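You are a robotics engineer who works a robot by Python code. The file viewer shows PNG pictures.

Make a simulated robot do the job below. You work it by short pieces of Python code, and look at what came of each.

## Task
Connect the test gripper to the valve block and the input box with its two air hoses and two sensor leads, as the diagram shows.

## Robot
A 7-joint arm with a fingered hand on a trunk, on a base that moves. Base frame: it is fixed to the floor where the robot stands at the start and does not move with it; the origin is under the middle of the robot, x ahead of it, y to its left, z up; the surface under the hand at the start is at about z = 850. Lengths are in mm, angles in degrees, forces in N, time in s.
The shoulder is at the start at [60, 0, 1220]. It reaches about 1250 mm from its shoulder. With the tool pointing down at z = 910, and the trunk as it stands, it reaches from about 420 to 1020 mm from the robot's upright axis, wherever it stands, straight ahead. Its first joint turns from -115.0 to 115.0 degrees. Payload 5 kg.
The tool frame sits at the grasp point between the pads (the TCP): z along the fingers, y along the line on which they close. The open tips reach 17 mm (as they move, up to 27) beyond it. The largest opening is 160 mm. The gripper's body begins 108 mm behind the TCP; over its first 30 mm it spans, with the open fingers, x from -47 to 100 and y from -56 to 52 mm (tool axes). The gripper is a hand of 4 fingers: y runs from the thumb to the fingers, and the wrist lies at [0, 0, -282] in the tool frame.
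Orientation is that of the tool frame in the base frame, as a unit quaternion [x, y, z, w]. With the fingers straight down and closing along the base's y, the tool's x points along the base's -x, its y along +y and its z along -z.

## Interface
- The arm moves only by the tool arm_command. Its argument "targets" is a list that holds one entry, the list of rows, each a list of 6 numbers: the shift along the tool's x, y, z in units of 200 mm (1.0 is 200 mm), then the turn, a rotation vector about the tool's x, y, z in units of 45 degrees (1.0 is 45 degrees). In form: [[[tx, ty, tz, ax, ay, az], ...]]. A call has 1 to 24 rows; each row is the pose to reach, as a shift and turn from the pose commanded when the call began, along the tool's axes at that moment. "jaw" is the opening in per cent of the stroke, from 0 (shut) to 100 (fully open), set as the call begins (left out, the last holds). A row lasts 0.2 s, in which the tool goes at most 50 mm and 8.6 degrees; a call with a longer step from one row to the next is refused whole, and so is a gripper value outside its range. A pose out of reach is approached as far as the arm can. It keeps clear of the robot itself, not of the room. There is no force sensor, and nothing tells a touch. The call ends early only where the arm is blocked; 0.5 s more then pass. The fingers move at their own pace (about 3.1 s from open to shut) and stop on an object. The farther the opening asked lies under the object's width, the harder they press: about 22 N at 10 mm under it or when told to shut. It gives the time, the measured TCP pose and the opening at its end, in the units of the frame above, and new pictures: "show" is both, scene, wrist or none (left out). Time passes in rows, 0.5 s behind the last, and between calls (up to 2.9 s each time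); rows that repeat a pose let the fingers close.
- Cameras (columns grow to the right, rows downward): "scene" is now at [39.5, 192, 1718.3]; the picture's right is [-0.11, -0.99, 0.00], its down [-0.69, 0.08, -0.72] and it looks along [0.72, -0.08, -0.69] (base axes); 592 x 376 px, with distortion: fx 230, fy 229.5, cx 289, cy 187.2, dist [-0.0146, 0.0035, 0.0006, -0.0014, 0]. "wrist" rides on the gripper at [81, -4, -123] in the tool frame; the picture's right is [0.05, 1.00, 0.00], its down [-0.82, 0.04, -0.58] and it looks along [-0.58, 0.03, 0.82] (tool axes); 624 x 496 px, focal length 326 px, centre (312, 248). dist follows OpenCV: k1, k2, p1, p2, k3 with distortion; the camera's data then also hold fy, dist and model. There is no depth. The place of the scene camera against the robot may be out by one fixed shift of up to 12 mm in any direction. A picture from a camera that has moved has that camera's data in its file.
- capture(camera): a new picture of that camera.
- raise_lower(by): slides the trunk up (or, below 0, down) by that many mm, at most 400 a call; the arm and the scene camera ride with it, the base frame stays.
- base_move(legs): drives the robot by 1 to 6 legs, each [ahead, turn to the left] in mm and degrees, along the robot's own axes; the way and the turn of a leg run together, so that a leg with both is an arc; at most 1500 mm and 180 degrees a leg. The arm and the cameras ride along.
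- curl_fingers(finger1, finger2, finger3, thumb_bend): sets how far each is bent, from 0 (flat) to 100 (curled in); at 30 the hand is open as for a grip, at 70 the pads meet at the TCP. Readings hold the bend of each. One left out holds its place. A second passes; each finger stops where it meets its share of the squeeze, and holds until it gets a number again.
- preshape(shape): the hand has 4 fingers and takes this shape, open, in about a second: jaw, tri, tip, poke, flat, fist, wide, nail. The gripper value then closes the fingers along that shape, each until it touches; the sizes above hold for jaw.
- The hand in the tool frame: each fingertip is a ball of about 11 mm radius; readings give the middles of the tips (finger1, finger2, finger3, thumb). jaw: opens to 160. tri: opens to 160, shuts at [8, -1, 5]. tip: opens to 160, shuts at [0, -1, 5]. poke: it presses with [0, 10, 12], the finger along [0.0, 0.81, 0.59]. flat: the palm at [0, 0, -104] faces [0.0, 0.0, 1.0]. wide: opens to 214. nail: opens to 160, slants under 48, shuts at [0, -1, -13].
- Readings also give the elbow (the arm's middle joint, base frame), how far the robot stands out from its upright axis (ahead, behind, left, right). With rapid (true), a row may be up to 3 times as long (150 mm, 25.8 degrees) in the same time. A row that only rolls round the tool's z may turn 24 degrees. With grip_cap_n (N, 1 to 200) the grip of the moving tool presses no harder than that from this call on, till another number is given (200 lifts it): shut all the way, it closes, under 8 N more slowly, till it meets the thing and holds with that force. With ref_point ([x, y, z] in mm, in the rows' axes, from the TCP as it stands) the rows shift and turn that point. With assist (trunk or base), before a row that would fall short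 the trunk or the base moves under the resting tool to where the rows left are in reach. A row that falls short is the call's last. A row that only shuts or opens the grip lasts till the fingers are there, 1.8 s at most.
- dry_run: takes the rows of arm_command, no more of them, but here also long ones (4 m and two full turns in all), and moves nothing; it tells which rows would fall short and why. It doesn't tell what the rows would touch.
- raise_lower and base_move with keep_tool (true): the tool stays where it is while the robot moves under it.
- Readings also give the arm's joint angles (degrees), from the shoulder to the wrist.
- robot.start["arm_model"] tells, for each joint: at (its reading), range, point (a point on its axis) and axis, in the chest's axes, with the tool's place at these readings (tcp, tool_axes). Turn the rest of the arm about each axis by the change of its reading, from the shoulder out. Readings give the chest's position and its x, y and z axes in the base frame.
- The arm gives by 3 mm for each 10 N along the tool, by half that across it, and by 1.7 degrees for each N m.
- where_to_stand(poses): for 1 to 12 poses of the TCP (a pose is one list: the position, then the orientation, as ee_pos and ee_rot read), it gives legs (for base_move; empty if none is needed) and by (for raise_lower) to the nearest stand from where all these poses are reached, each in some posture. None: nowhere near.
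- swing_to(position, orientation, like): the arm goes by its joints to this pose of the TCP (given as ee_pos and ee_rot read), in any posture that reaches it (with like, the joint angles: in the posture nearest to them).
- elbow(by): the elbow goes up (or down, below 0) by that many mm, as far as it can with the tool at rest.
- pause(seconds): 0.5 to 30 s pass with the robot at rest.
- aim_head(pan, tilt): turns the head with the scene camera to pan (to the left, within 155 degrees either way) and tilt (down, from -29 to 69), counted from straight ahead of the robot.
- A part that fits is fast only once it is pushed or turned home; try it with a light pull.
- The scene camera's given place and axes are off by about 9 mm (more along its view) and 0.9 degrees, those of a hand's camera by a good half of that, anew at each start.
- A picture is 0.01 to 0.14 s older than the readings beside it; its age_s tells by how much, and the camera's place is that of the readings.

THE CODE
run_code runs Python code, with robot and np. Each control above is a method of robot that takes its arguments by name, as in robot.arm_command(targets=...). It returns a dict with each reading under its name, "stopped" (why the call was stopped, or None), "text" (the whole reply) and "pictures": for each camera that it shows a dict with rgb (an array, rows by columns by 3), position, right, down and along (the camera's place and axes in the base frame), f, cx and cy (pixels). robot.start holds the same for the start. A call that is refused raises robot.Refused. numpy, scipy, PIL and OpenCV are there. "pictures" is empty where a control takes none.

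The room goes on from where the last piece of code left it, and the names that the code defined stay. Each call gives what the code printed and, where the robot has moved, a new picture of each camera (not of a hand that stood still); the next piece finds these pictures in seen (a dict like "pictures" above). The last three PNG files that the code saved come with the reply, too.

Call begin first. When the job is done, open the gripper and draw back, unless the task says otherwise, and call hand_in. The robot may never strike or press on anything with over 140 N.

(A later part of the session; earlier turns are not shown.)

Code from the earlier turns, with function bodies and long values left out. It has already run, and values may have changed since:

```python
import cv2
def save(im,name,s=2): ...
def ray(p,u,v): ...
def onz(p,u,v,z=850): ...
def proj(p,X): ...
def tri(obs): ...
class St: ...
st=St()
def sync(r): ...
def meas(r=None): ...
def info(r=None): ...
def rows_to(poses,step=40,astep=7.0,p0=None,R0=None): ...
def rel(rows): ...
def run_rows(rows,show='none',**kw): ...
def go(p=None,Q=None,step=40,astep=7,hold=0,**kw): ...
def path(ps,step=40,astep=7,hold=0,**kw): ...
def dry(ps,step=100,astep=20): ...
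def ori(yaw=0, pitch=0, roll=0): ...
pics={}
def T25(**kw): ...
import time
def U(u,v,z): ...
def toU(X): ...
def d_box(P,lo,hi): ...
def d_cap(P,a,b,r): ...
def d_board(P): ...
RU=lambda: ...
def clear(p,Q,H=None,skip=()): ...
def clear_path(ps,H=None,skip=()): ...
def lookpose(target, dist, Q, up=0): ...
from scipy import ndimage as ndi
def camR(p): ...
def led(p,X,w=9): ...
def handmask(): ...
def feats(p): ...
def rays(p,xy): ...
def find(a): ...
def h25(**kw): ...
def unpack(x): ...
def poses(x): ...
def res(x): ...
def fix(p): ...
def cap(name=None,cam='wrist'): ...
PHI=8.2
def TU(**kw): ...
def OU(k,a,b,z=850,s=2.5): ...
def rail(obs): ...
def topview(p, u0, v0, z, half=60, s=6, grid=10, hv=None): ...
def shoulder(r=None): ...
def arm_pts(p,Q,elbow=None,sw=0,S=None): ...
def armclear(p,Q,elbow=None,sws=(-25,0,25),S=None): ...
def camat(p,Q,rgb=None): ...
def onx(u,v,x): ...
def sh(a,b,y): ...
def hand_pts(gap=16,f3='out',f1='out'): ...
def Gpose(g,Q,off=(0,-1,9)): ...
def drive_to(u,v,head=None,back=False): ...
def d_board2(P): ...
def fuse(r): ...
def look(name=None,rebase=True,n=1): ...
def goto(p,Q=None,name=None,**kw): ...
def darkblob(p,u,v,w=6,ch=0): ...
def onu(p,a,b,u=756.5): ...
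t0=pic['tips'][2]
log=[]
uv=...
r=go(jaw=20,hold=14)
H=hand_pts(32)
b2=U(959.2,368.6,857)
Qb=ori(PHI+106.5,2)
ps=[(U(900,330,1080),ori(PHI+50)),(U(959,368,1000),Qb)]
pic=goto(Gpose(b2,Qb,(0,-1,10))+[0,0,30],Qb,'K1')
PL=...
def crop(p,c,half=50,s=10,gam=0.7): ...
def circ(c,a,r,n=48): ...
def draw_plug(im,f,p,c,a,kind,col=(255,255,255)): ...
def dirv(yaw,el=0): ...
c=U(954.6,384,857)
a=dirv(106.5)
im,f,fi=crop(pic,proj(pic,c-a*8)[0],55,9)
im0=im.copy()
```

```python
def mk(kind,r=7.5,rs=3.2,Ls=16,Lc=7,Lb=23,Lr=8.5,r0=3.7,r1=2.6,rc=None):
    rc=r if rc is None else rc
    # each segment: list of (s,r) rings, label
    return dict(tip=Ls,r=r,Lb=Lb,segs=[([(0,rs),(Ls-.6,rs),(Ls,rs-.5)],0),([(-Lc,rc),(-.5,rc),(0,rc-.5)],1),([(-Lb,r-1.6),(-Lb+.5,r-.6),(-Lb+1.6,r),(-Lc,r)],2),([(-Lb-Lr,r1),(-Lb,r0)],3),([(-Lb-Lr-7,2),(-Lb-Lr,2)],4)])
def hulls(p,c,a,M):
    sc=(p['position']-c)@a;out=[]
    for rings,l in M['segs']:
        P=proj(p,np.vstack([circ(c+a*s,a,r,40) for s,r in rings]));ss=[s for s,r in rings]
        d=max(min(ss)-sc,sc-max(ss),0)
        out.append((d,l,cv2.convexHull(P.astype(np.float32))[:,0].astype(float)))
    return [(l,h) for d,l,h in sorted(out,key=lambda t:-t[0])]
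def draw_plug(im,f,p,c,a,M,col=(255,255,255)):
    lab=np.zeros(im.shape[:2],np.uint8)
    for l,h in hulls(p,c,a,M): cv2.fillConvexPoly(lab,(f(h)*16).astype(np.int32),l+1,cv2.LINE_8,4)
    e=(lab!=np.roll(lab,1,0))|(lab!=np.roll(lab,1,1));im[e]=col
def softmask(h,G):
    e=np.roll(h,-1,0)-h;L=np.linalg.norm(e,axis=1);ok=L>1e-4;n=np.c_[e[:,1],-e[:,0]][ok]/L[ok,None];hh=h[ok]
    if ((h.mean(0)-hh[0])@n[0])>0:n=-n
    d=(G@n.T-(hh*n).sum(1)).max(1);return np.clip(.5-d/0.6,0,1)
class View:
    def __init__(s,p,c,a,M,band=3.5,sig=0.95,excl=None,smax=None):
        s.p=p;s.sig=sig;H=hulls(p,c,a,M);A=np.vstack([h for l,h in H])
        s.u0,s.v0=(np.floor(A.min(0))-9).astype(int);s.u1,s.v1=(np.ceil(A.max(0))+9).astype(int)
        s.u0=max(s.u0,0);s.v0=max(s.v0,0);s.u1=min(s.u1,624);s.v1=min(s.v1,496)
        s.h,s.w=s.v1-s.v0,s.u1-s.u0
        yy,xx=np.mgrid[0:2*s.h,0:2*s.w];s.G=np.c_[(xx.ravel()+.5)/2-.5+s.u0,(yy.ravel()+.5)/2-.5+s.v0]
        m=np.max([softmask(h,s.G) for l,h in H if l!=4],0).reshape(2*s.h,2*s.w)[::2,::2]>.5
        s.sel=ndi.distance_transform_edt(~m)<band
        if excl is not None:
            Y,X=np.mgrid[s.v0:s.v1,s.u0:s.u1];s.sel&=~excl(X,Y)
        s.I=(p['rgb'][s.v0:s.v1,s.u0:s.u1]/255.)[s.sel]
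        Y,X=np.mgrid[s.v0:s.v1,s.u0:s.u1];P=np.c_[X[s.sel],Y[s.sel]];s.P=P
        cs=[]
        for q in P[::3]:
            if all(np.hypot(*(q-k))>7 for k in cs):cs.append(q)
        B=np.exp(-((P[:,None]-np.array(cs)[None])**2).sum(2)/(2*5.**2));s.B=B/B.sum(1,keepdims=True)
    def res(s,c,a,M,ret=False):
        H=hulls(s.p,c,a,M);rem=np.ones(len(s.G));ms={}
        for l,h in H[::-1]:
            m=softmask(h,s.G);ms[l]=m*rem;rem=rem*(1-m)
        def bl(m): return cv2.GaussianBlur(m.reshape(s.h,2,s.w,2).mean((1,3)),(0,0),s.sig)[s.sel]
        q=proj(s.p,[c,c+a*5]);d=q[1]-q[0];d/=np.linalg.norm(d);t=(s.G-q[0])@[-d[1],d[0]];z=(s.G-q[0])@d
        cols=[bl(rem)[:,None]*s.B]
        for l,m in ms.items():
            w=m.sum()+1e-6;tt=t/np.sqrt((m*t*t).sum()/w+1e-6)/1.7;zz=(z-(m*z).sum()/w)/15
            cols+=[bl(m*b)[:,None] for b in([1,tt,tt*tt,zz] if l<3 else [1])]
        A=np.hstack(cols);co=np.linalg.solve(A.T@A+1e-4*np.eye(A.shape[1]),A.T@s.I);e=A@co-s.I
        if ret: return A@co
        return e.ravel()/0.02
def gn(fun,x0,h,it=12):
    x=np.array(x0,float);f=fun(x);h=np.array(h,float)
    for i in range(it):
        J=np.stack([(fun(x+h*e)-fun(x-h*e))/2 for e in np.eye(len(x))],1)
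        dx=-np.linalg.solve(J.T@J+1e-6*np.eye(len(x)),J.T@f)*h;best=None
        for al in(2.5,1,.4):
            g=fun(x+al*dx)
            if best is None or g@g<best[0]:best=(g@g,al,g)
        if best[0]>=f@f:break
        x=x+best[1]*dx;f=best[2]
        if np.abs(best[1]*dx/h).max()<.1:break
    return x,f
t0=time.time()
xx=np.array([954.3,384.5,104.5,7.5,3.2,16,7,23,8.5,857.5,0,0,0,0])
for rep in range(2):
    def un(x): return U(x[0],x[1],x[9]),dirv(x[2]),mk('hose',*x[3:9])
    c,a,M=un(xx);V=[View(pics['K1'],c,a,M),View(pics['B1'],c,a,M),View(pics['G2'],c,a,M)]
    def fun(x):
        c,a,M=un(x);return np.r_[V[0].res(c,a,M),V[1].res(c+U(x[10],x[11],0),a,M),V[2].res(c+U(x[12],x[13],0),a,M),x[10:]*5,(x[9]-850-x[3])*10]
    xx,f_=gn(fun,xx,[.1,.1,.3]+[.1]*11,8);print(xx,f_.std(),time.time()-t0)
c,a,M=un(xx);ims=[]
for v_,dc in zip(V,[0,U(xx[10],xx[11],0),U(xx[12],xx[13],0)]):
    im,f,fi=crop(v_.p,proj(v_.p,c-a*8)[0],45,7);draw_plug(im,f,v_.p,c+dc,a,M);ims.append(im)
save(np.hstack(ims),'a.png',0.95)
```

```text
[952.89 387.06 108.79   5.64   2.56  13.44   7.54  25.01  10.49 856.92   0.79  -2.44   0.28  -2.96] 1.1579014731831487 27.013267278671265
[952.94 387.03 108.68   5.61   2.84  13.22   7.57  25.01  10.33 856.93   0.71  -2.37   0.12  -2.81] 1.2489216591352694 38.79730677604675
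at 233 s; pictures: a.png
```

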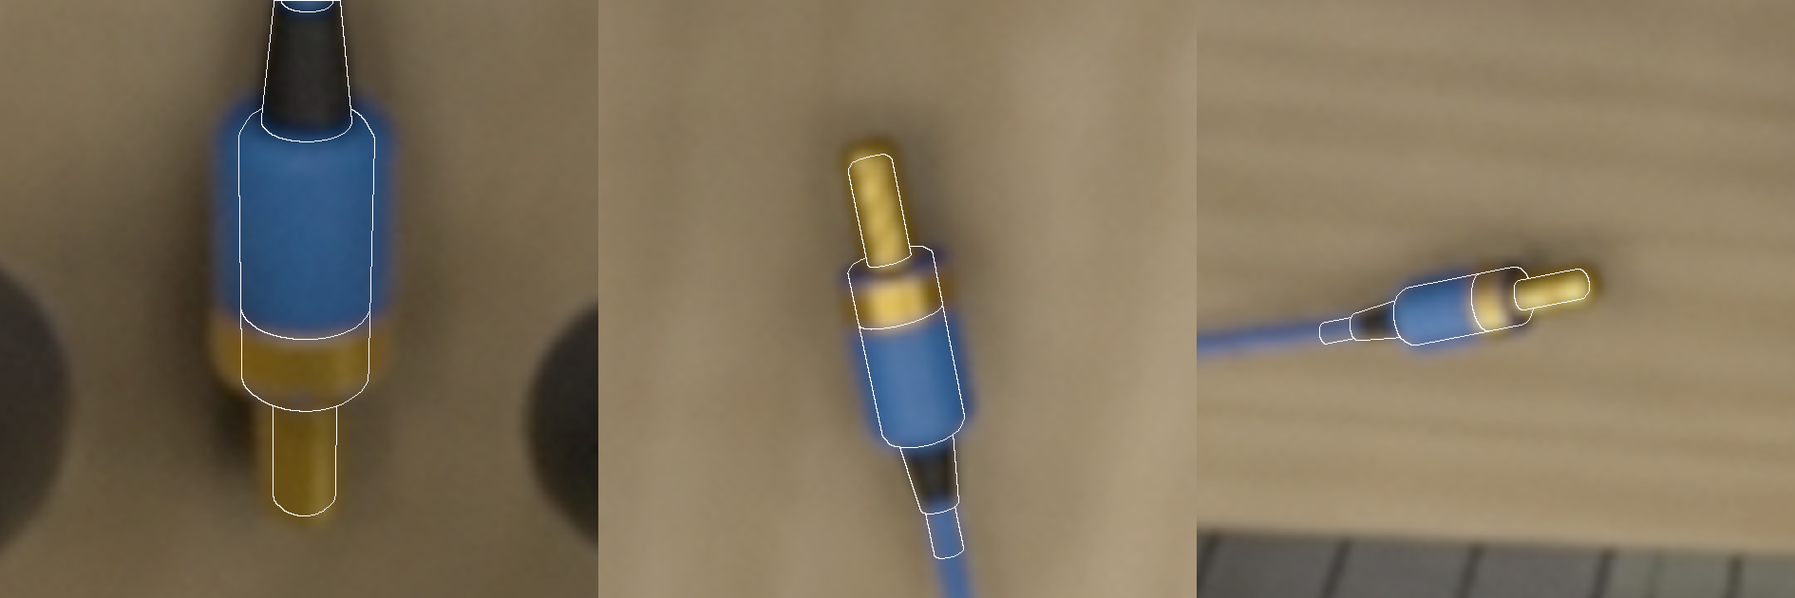

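```python
_vi=View.__init__
def vinit(s,p,c,a,M,band=5.5,sig=1.1,excl=None,sp=15):
    _vi(s,p,c,a,M,band,sig,excl);P=s.P;cs=[]
    for q in P[::3]:
        if all(np.hypot(*(q-k))>sp for k in cs):cs.append(q)
    B=np.exp(-((P[:,None]-np.array(cs)[None])**2).sum(2)/(2*(sp*.7)**2));s.B=B/B.sum(1,keepdims=True)
View.__init__=vinit
def softmask(h,G):
    e=np.roll(h,-1,0)-h;L=np.linalg.norm(e,axis=1);ok=L>2e-2;n=np.c_[e[:,1],-e[:,0]][ok]/L[ok,None];hh=h[ok]
    if ((h.mean(0)-hh[0])@n[0])>0:n=-n
    lo=h.min(0)-1;hi=h.max(0)+1;k=(G[:,0]>lo[0])&(G[:,0]<hi[0])&(G[:,1]>lo[1])&(G[:,1]<hi[1])
    out=np.zeros(len(G));d=(G[k]@n.T-(hh*n).sum(1)).max(1);out[k]=np.clip(.5-d/0.6,0,1);return out
xx=np.array([953.9,385,107.5,7.5,3.3,15.5,6.5,22.5,9.5,857.5,0,0,0,0])
c,a,M=un(xx);V=[View(pics['K1'],c,a,M),View(pics['B1'],c,a,M),View(pics['G2'],c,a,M)]
for sg in(0.8,1.0,1.2,1.4):
    V[0].sig=sg;print(sg,V[0].res(c,a,M).std())
V[0].sig=1.1
for r_ in(6,6.5,7,7.5,8):print(r_,[v_.res(c,a,mk('h',r_,*xx[4:9])).std() for v_ in V])
xx,f_=gn(fun,xx,[.1,.1,.3]+[.1]*11,10);print(xx,f_.std())
c,a,M=un(xx);ims=[]
for v_,dc in zip(V,[0,U(xx[10],xx[11],0),U(xx[12],xx[13],0)]):
    im,f,fi=crop(v_.p,proj(v_.p,c-a*8)[0],45,7);draw_plug(im,f,v_.p,c+dc,a,M);ims.append(im)
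save(np.hstack(ims),'a.png',0.95)
v_=V[0];o=v_.p['rgb'][v_.v0:v_.v1,v_.u0:v_.u1].copy();o2=o*0;o2[v_.sel]=np.clip(v_.res(c,a,M,True)*255,0,255);save(np.hstack([o,o2]),'b.png',6)
```

```text
0.8 1.2760400931441884
1.0 1.2292609286788634
1.2 1.1934420436687307
1.4 1.1684479184709118
6 [np.float64(1.3069106350325328), np.float64(2.3314580397113427), np.float64(2.295158267415761)]
6.5 [np.float64(1.2426877964497633), np.float64(2.2606451462113557), np.float64(2.2272300189359644)]
7 [np.float64(1.2037207103653464), np.float64(2.23783718068207), np.float64(2.195975733125123)]
7.5 [np.float64(1.2099782868616844), np.float64(2.272403381541901), np.float64(2.195691104009843)]
8 [np.float64(1.27297813745704), np.float64(2.353359670880507), np.float64(2.2232689039579014)]
[953.53 385.95 108.37   6.82   3.36  12.9    7.29  24.34  10.27 857.77   0.08  -1.17  -1.11  -1.34] 1.308391240226915
at 233 s; pictures: a.png, b.png
```

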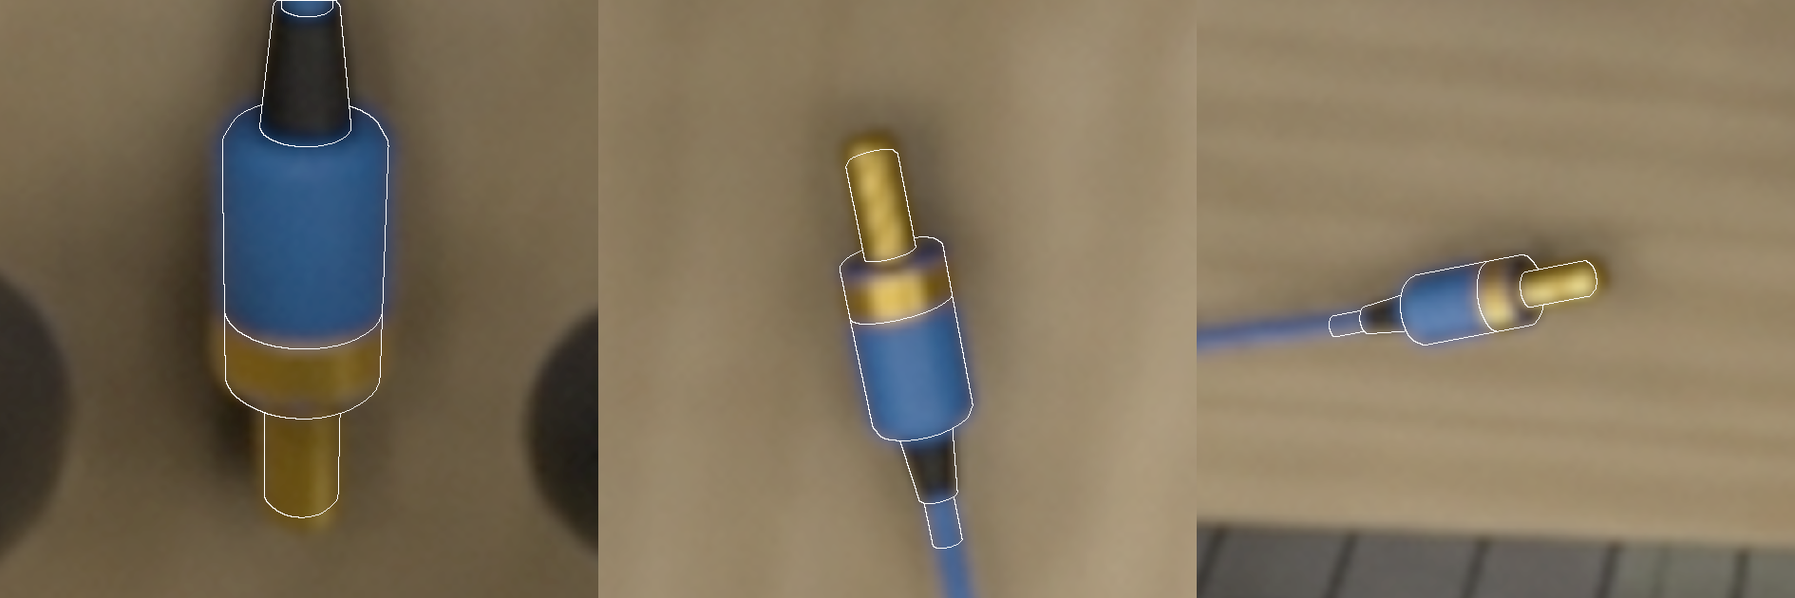

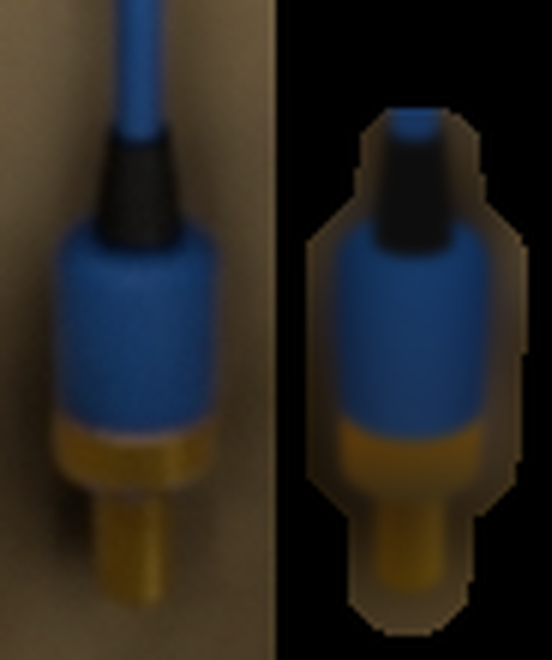

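```python
MH=mk('hose',7.4,3.5,15,6.5,23,10,3.7,2.7)
c=U(953.7,385.5,857.4);a=dirv(108);Qb=ori(PHI+108,2)
g=c-a*15.5;pg=Gpose(g,Qb,(0,0,9.6));print(toU(pg))
r=go(jaw=16,hold=3)
pic=goto(pg+[0,0,5],Qb,'K2');print(toU(pic['ee'][0]),pic['tips'])
t0=pic['tips']
for i in range(8):
    go(st.p+[0,0,-1]);q=look(rebase=False)
    print(round(st.p[2],1),toU(q['ee'][0]),q['tips'][1],q['tips'][3])
    if np.abs(q['tips']-t0)[[1,3]].max()>0.01: break
im,f,fi=crop(q,proj(q,c-a*8)[0],55,9);im0=im.copy();draw_plug(im,f,q,c,a,MH);save(np.hstack([im0,im]),'a.png',0.9);pics['K3']=q
```

```text
[958.59 370.44 866.99]
[959.13 370.4  871.95] [[ 29.4 122.  -12.1]
 [  0.3  22.9   6.6]
 [-30.2 123.9 -14.5]
 [  0.6 -25.3   4.1]]
871.0 [959.03 372.09 870.32] [ 0.3 22.9  6.6] [  0.6 -25.3   4.1]
870.0 [959.72 370.34 868.86] [ 0.3 22.9  6.6] [  0.6 -25.3   4.1]
869.0 [959.1  370.94 868.4 ] [ 0.3 22.9  6.6] [  0.6 -25.3   4.1]
868.0 [959.84 371.03 868.37] [ 0.3 22.9  6.6] [  0.6 -25.3   4.1]
867.0 [959.63 370.96 868.47] [ 0.3 22.9  6.6] [  0.6 -25.3   4.1]
866.0 [959.58 371.22 868.33] [ 0.3 22.9  6.6] [  0.4 -24.1   3.4]
at 245 s; pictures: scene, wrist, a.png
```

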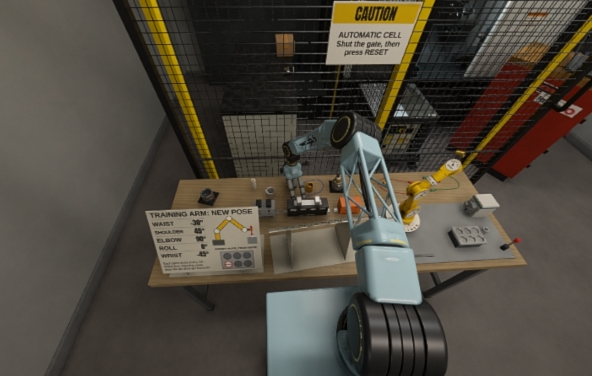

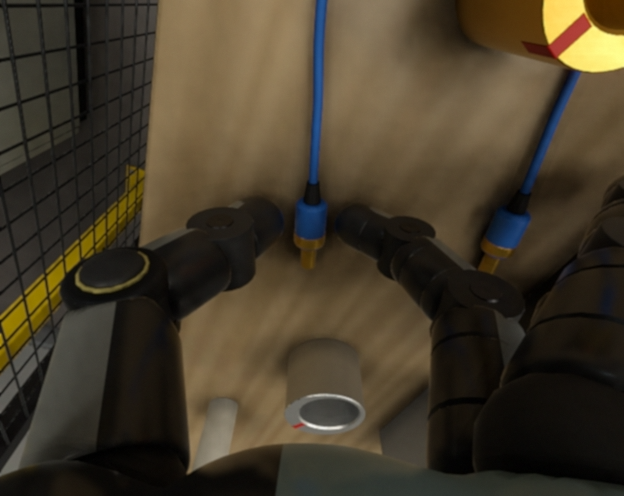

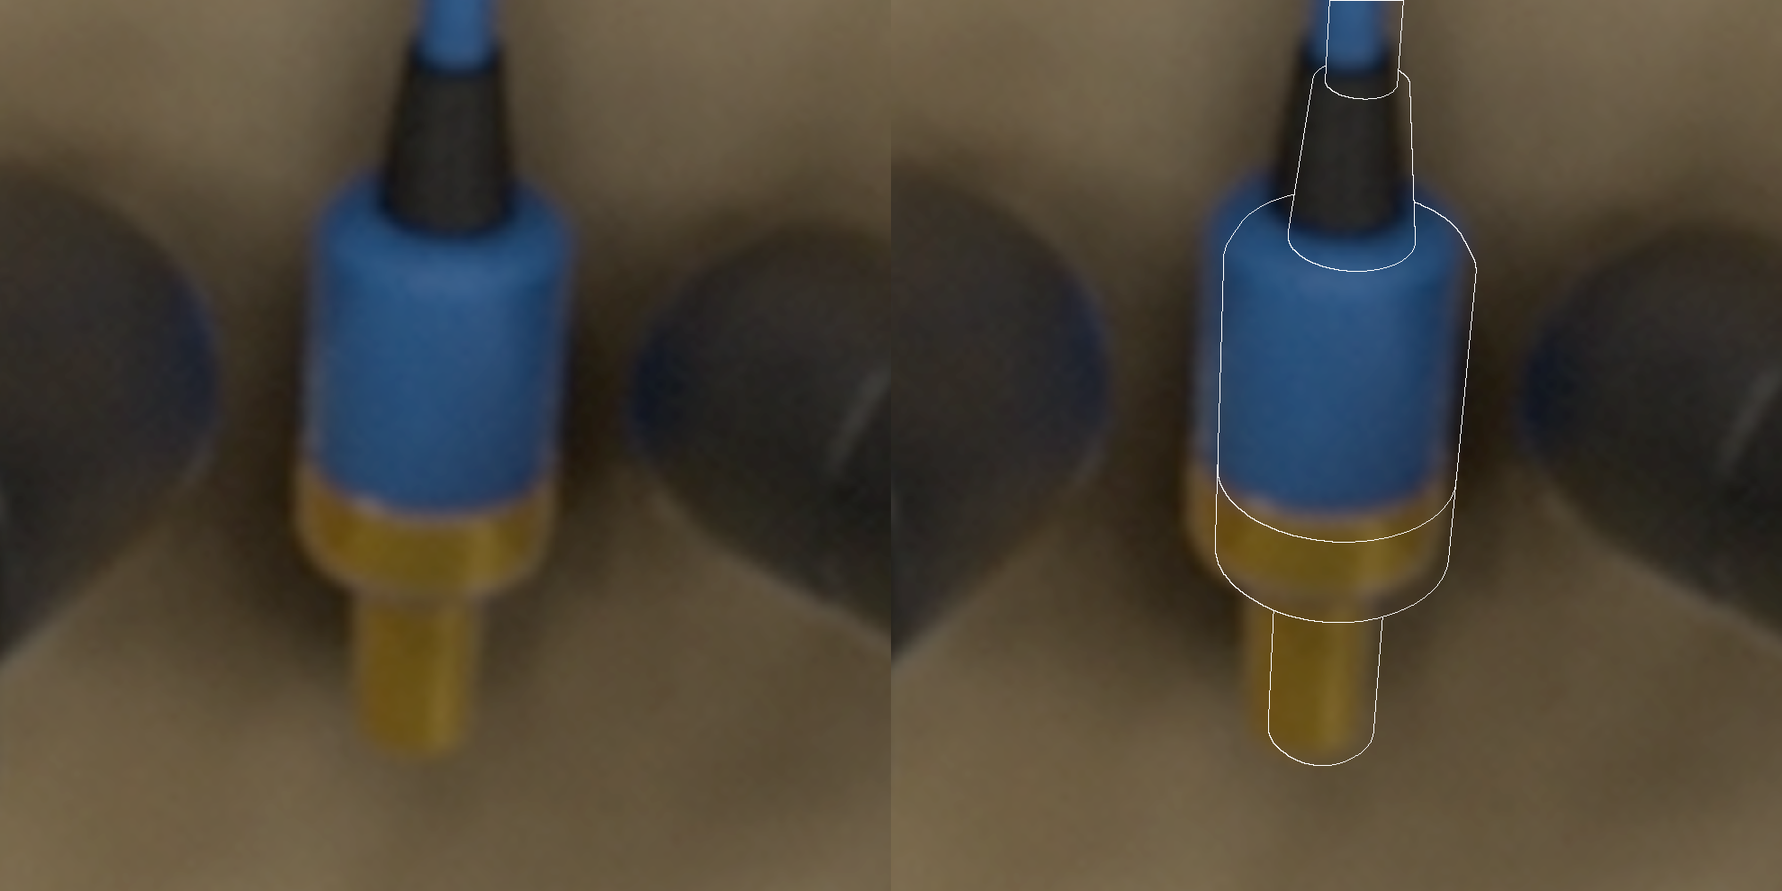

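```python
go(st.p+[0,0,4]);go(st.p-a*2.5);go(st.p+[0,0,-1.2])
q0=look('K4',rebase=False)
r=go(jaw=3,grip_cap_n=6,hold=8);print(r['width'],r['fingertips'])
r=go(jaw=3,grip_cap_n=200,hold=5);print(r['width'],r['fingertips'])
q1=look('K5',rebase=False)
go(st.p+[0,0,8],step=4);q2=look('K6',rebase=False);print(st.r['width'],st.r['fingertips'])
robot.pause(seconds=10);q3=look('K7',rebase=False);print(st.r['width'],st.r['fingertips'])
def strip(qs,c=(310,228),half=50,s=4,name='a.png'):
    save(np.hstack([crop(q,c,half,s)[0] for q in qs]),name,1)
strip([q0,q1,q2,q3],half=55)
```

```text
10.9 [[29.3, 103.7, 0.0], [0.3, 13.7, 6.4], [-29.7, 104.3, -0.2], [-0.3, -17.1, 4.2]]
9.3 [[30.3, 113.0, -5.5], [0.3, 15.8, 6.5], [-30.5, 113.3, -4.3], [0.0, -15.1, 4.2]]
3.3 [[29.7, 125.1, -15.5], [-0.1, 12.6, 6.1], [-29.7, 123.4, -15.7], [-0.3, -14.1, 4.5]]
3.3 [[29.7, 125.1, -15.5], [-0.1, 12.6, 6.1], [-29.7, 123.4, -15.7], [-0.3, -14.1, 4.5]]
at 268 s; pictures: scene, wrist, a.png
```

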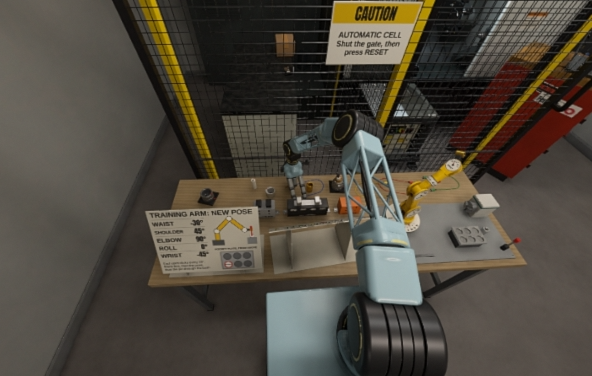

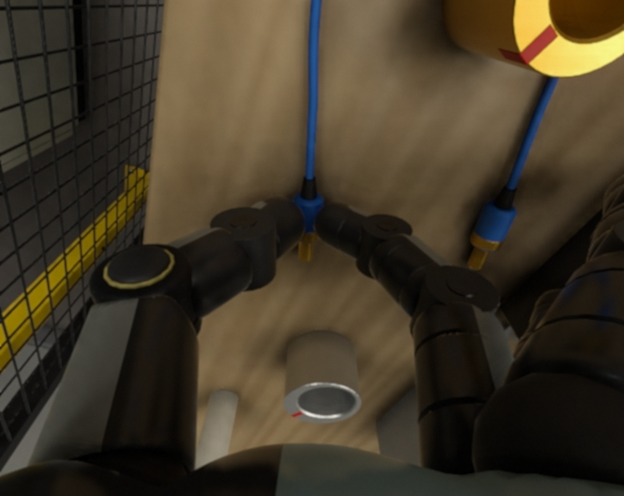

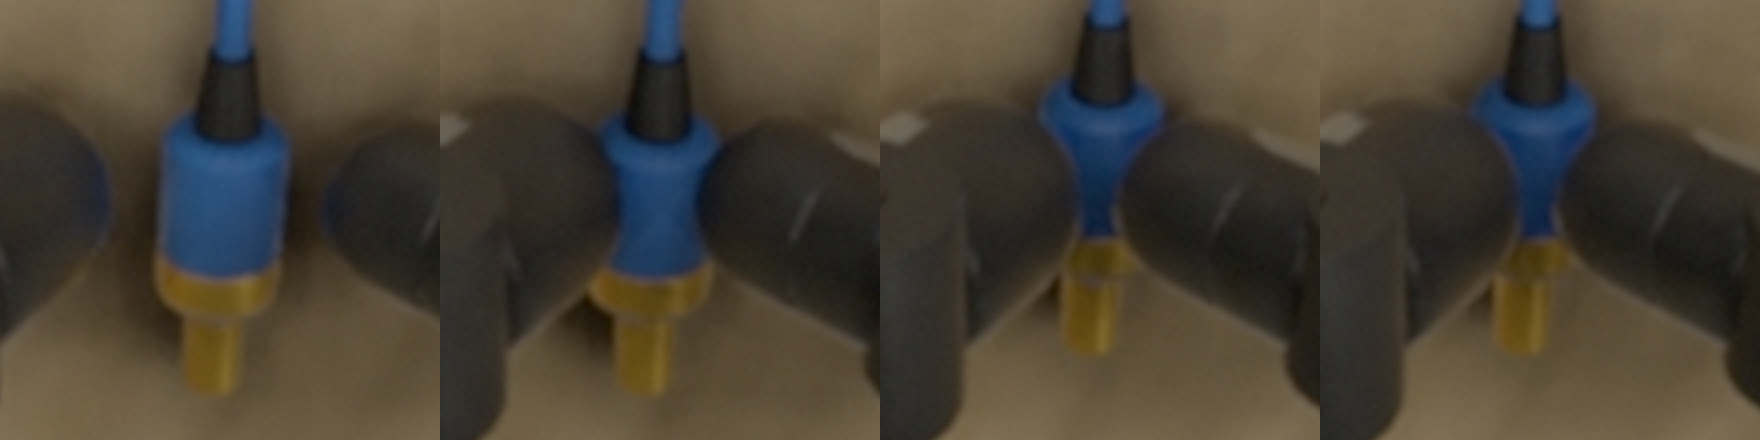

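```python
r=go(jaw=16,hold=4)
go(st.p+[0,0,45])
r=robot.preshape(shape='nail');r=go(jaw=16,hold=14);print(r['width'],r['fingertips'])
Qb=ori(PHI+108,0)
g=U(953.9,384.2,857.4)-a*14
pic=goto(np.r_[g[:2],860],Qb,'K8');print(toU(pic['ee'][0]),pic['tips'])
save(crop(pic,(310,240),110,5)[0],'a.png',1)
```

```text
25.7 [[29.7, 125.1, -15.5], [0.1, 22.7, -11.9], [-30.2, 124.1, -13.8], [-0.1, -24.5, -14.3]]
[956.92 371.35 859.72] [[ 29.7 125.1 -15.5]
 [ -0.5  23.4 -11.6]
 [-30.2 124.1 -13.8]
 [ -0.1 -24.5 -14.3]]
at 281 s; pictures: scene, wrist, a.png
```

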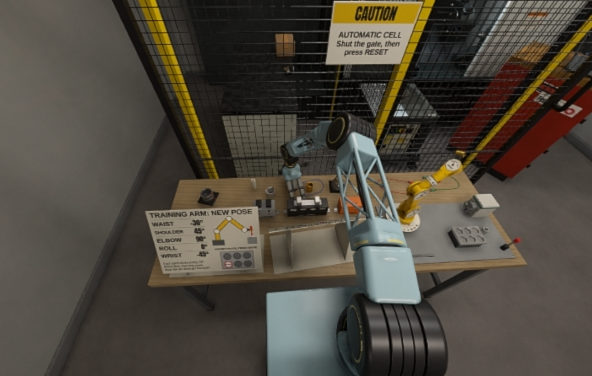

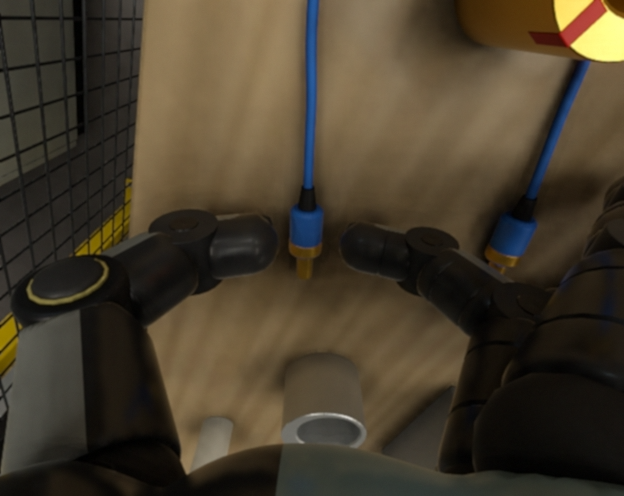

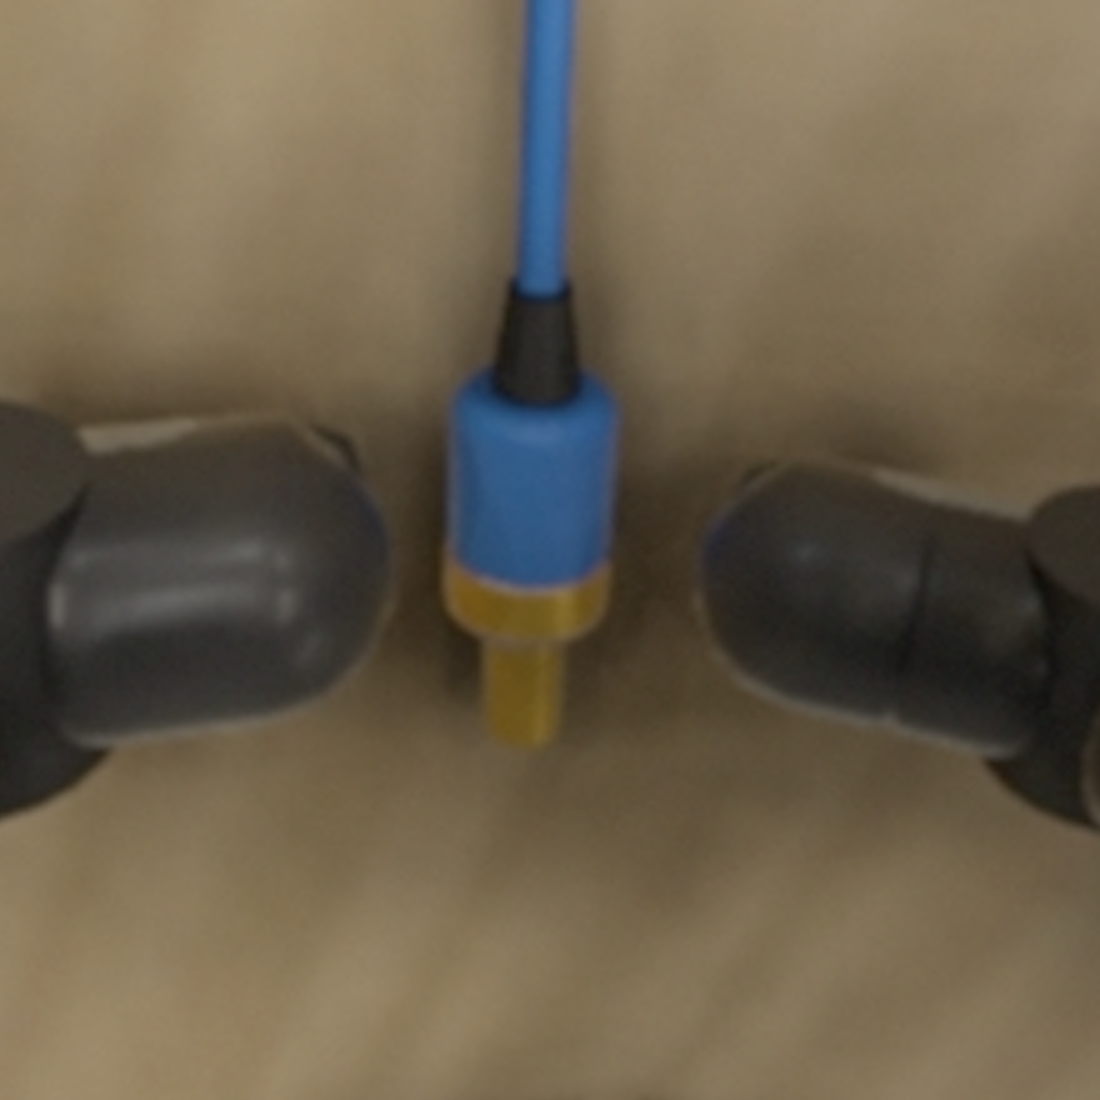

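```python
def shift(q0,q1,c,hw=(14,22)):
    u,v=int(round(c[0])),int(round(c[1]))
    A=q0['rgb'][v-hw[1]:v+hw[1]+1,u-hw[0]:u+hw[0]+1].astype(np.float32)
    B=q1['rgb'][v-hw[1]-12:v+hw[1]+13,u-hw[0]-12:u+hw[0]+13].astype(np.float32)
    m=cv2.matchTemplate(B,A,cv2.TM_CCOEFF_NORMED);y,x=np.unravel_index(m.argmax(),m.shape)
    if not(0<x<24 and 0<y<24): return np.array([x-12.,y-12])
    dx=.5*(m[y,x-1]-m[y,x+1])/(m[y,x-1]-2*m[y,x]+m[y,x+1]);dy=.5*(m[y-1,x]-m[y+1,x])/(m[y-1,x]-2*m[y,x]+m[y+1,x])
    return np.array([x-12+dx,y-12+dy])
def touchdown(c,n=10,z0=None):
    if z0: go(np.r_[st.p[:2],z0])
    q=look(rebase=False);c=np.array(c,float);slow=0
    for i in range(n):
        go(st.p+[0,0,-1]);q2=look(rebase=False);d=shift(q,q2,c);c=c+d;q=q2
        print('  ',round(st.p[2],1),round(q['ee'][0][2],1),d,q['tips'][[1,3]].ravel())
        slow=slow+1 if d[1]<0.6 else 0
        if slow>=2 or q['ee'][0][2]-st.p[2]>2.5: break
    return q
q=touchdown((306,240),8,855)
save(crop(q,(310,245),70,7)[0],'a.png',1)
```

```text
854.0 854.7 [0.42 2.37] [ -0.5  23.4 -11.6  -0.1 -24.5 -14.3]
   853.0 854.5 [0.27 0.3 ] [ -0.5  23.4 -11.6  -0.1 -24.5 -14.3]
   852.0 852.6 [0.12 1.73] [ -0.5  23.4 -11.6  -0.1 -24.5 -14.3]
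   851.0 851.0 [-1.6   1.08] [ -0.5  23.4 -11.6  -0.1 -24.5 -14.3]
   850.0 850.3 [0.45 1.7 ] [ -0.5  23.4 -11.6  -0.1 -24.5 -14.3]
   849.0 849.1 [-0.41  2.09] [ -0.5  23.4 -11.6  -0.1 -24.5 -14.3]
   848.0 849.1 [0.54 0.95] [ -0.5  23.4 -11.6  -0.1 -24.5 -14.3]
   847.0 848.2 [-1.    1.96] [ -0.3  23.2 -11.9  -0.4 -25.1 -14.4]
at 292 s; pictures: scene, wrist, a.png
```

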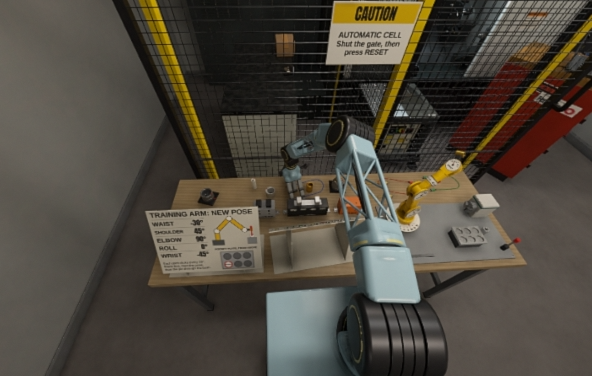

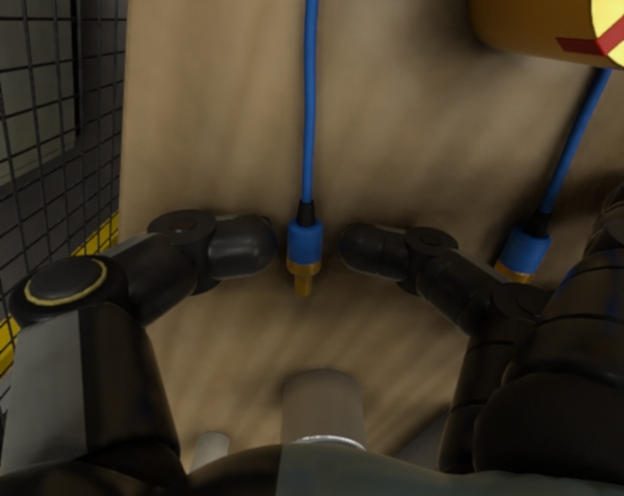

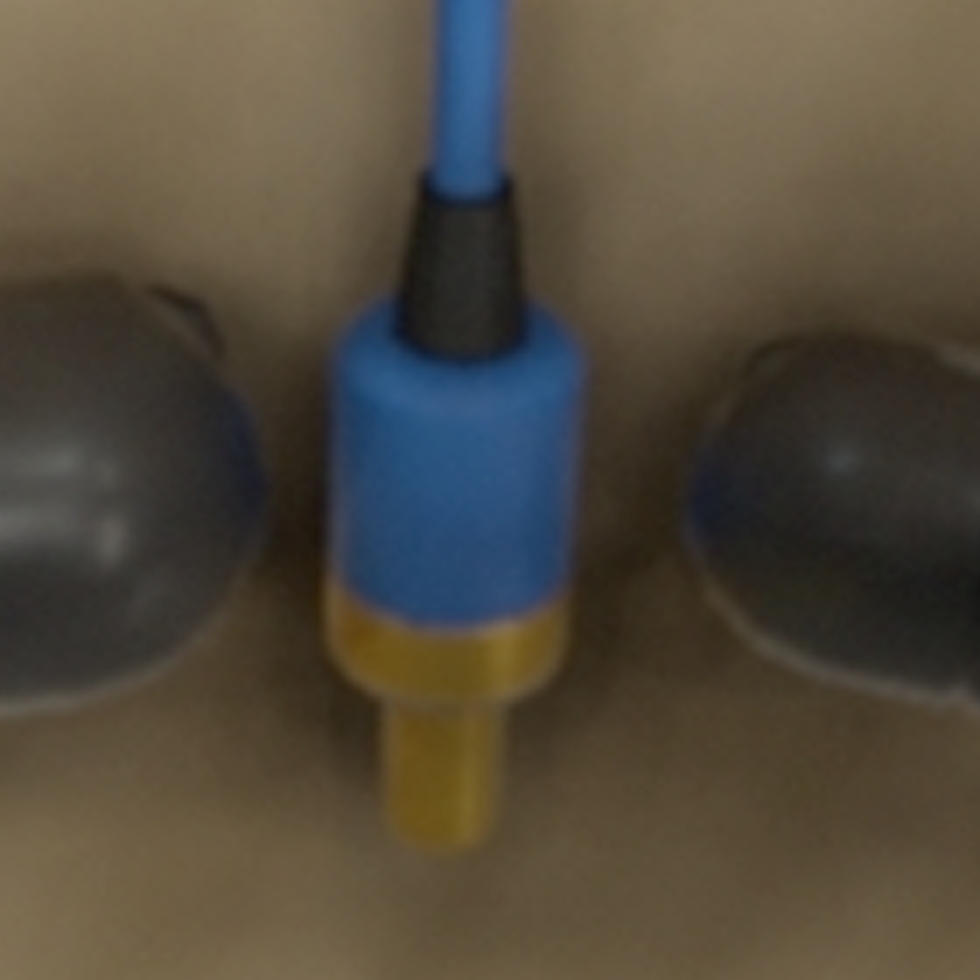

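```python
q0=look('K4',rebase=False)
r=go(jaw=0,grip_cap_n=5,hold=10);print(r['width'],r['fingertips'])
q1=look('K5',rebase=False)
go(st.p+[0,0,10],step=5);q2=look('K6',rebase=False);print(st.r['width'],st.r['fingertips'])
robot.pause(seconds=8);q3=look('K7',rebase=False);print(st.r['width'],st.r['fingertips'])
strip([q0,q1,q2,q3],c=(308,245),half=55)
```

```text
9.6 [[30.0, 111.0, -2.9], [-0.1, 14.1, -12.7], [-29.3, 111.9, -4.2], [-0.1, -19.4, -14.2]]
9.6 [[29.2, 103.5, 0.0], [-0.1, 14.1, -12.7], [-29.5, 105.2, -0.2], [-0.1, -19.4, -14.2]]
9.6 [[29.2, 103.5, 0.0], [-0.1, 14.1, -12.7], [-29.5, 105.2, -0.2], [-0.1, -19.4, -14.2]]
at 305 s; pictures: scene, wrist, a.png
```

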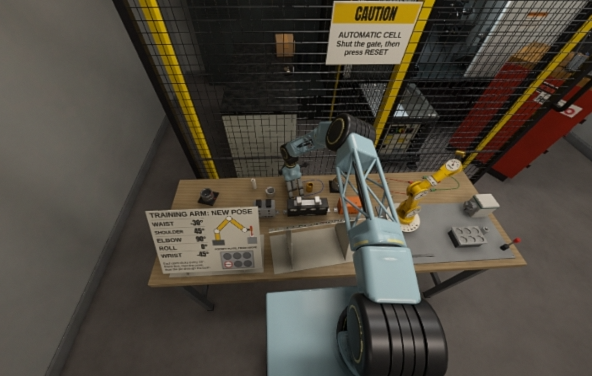

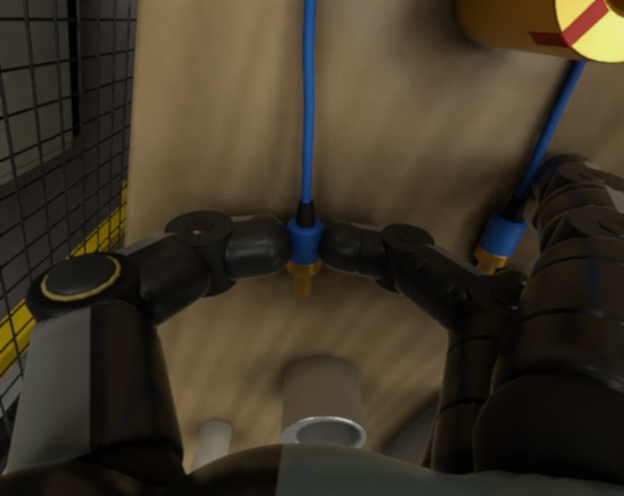

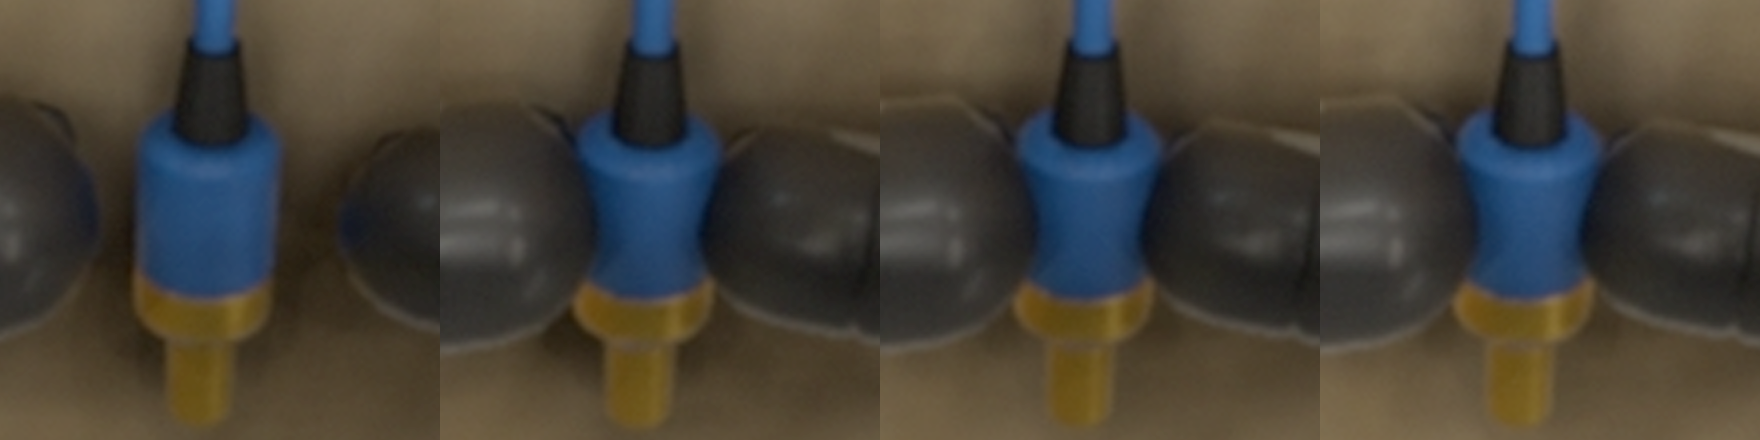

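```python
qs=[]
for capn in(10,16,25):
    r=go(jaw=0,grip_cap_n=capn,hold=10);q=look(rebase=False);qs.append(q);print(capn,r['width'],r['bend'],r['fingertips'],shift(q3,q,(304,262),(9,34)))
r=robot.curl_fingers(finger1=0,finger3=0);r=robot.pause(seconds=3);print(r['width'],r['bend'],r['fingertips'],r['shape'])
q=look(rebase=False);qs.append(q);print(st.r['bend'],st.r['fingertips'],shift(q3,q,(304,262),(9,34)))
strip(qs,c=(308,245),half=55)
```

```text
10 9.0 [22.0, 73.0, 17.0, 58.0] [[29.7, 100.9, 2.0], [0.0, 13.3, -11.9], [-29.4, 104.1, 1.4], [-0.9, -19.6, -14.9]] [0.03 0.25]
16 6.7 [22.0, 73.0, 19.0, 58.0] [[29.7, 100.9, 2.0], [0.0, 13.3, -11.9], [-30.6, 102.9, 1.0], [-0.1, -17.8, -14.6]] [ 0.9  -0.45]
25 6.4 [22.0, 73.0, 20.0, 58.0] [[29.7, 100.9, 2.0], [0.0, 13.3, -11.9], [-30.6, 102.9, 1.0], [-0.1, -17.8, -14.6]] [ 0.97 -0.62]
131.6 [1.0, 74.0, 4.0, 58.0] [[30.0, 125.8, -15.9], [0.0, 13.3, -11.9], [-30.7, 122.2, -12.9], [-0.1, -17.8, -14.6]] fingers
[1.0, 74.0, 4.0, 58.0] [[30.0, 125.8, -15.9], [0.0, 13.3, -11.9], [-30.7, 122.2, -12.9], [-0.1, -17.8, -14.6]] [ 0.95 -0.73]
at 319 s; pictures: scene, wrist, a.png
```

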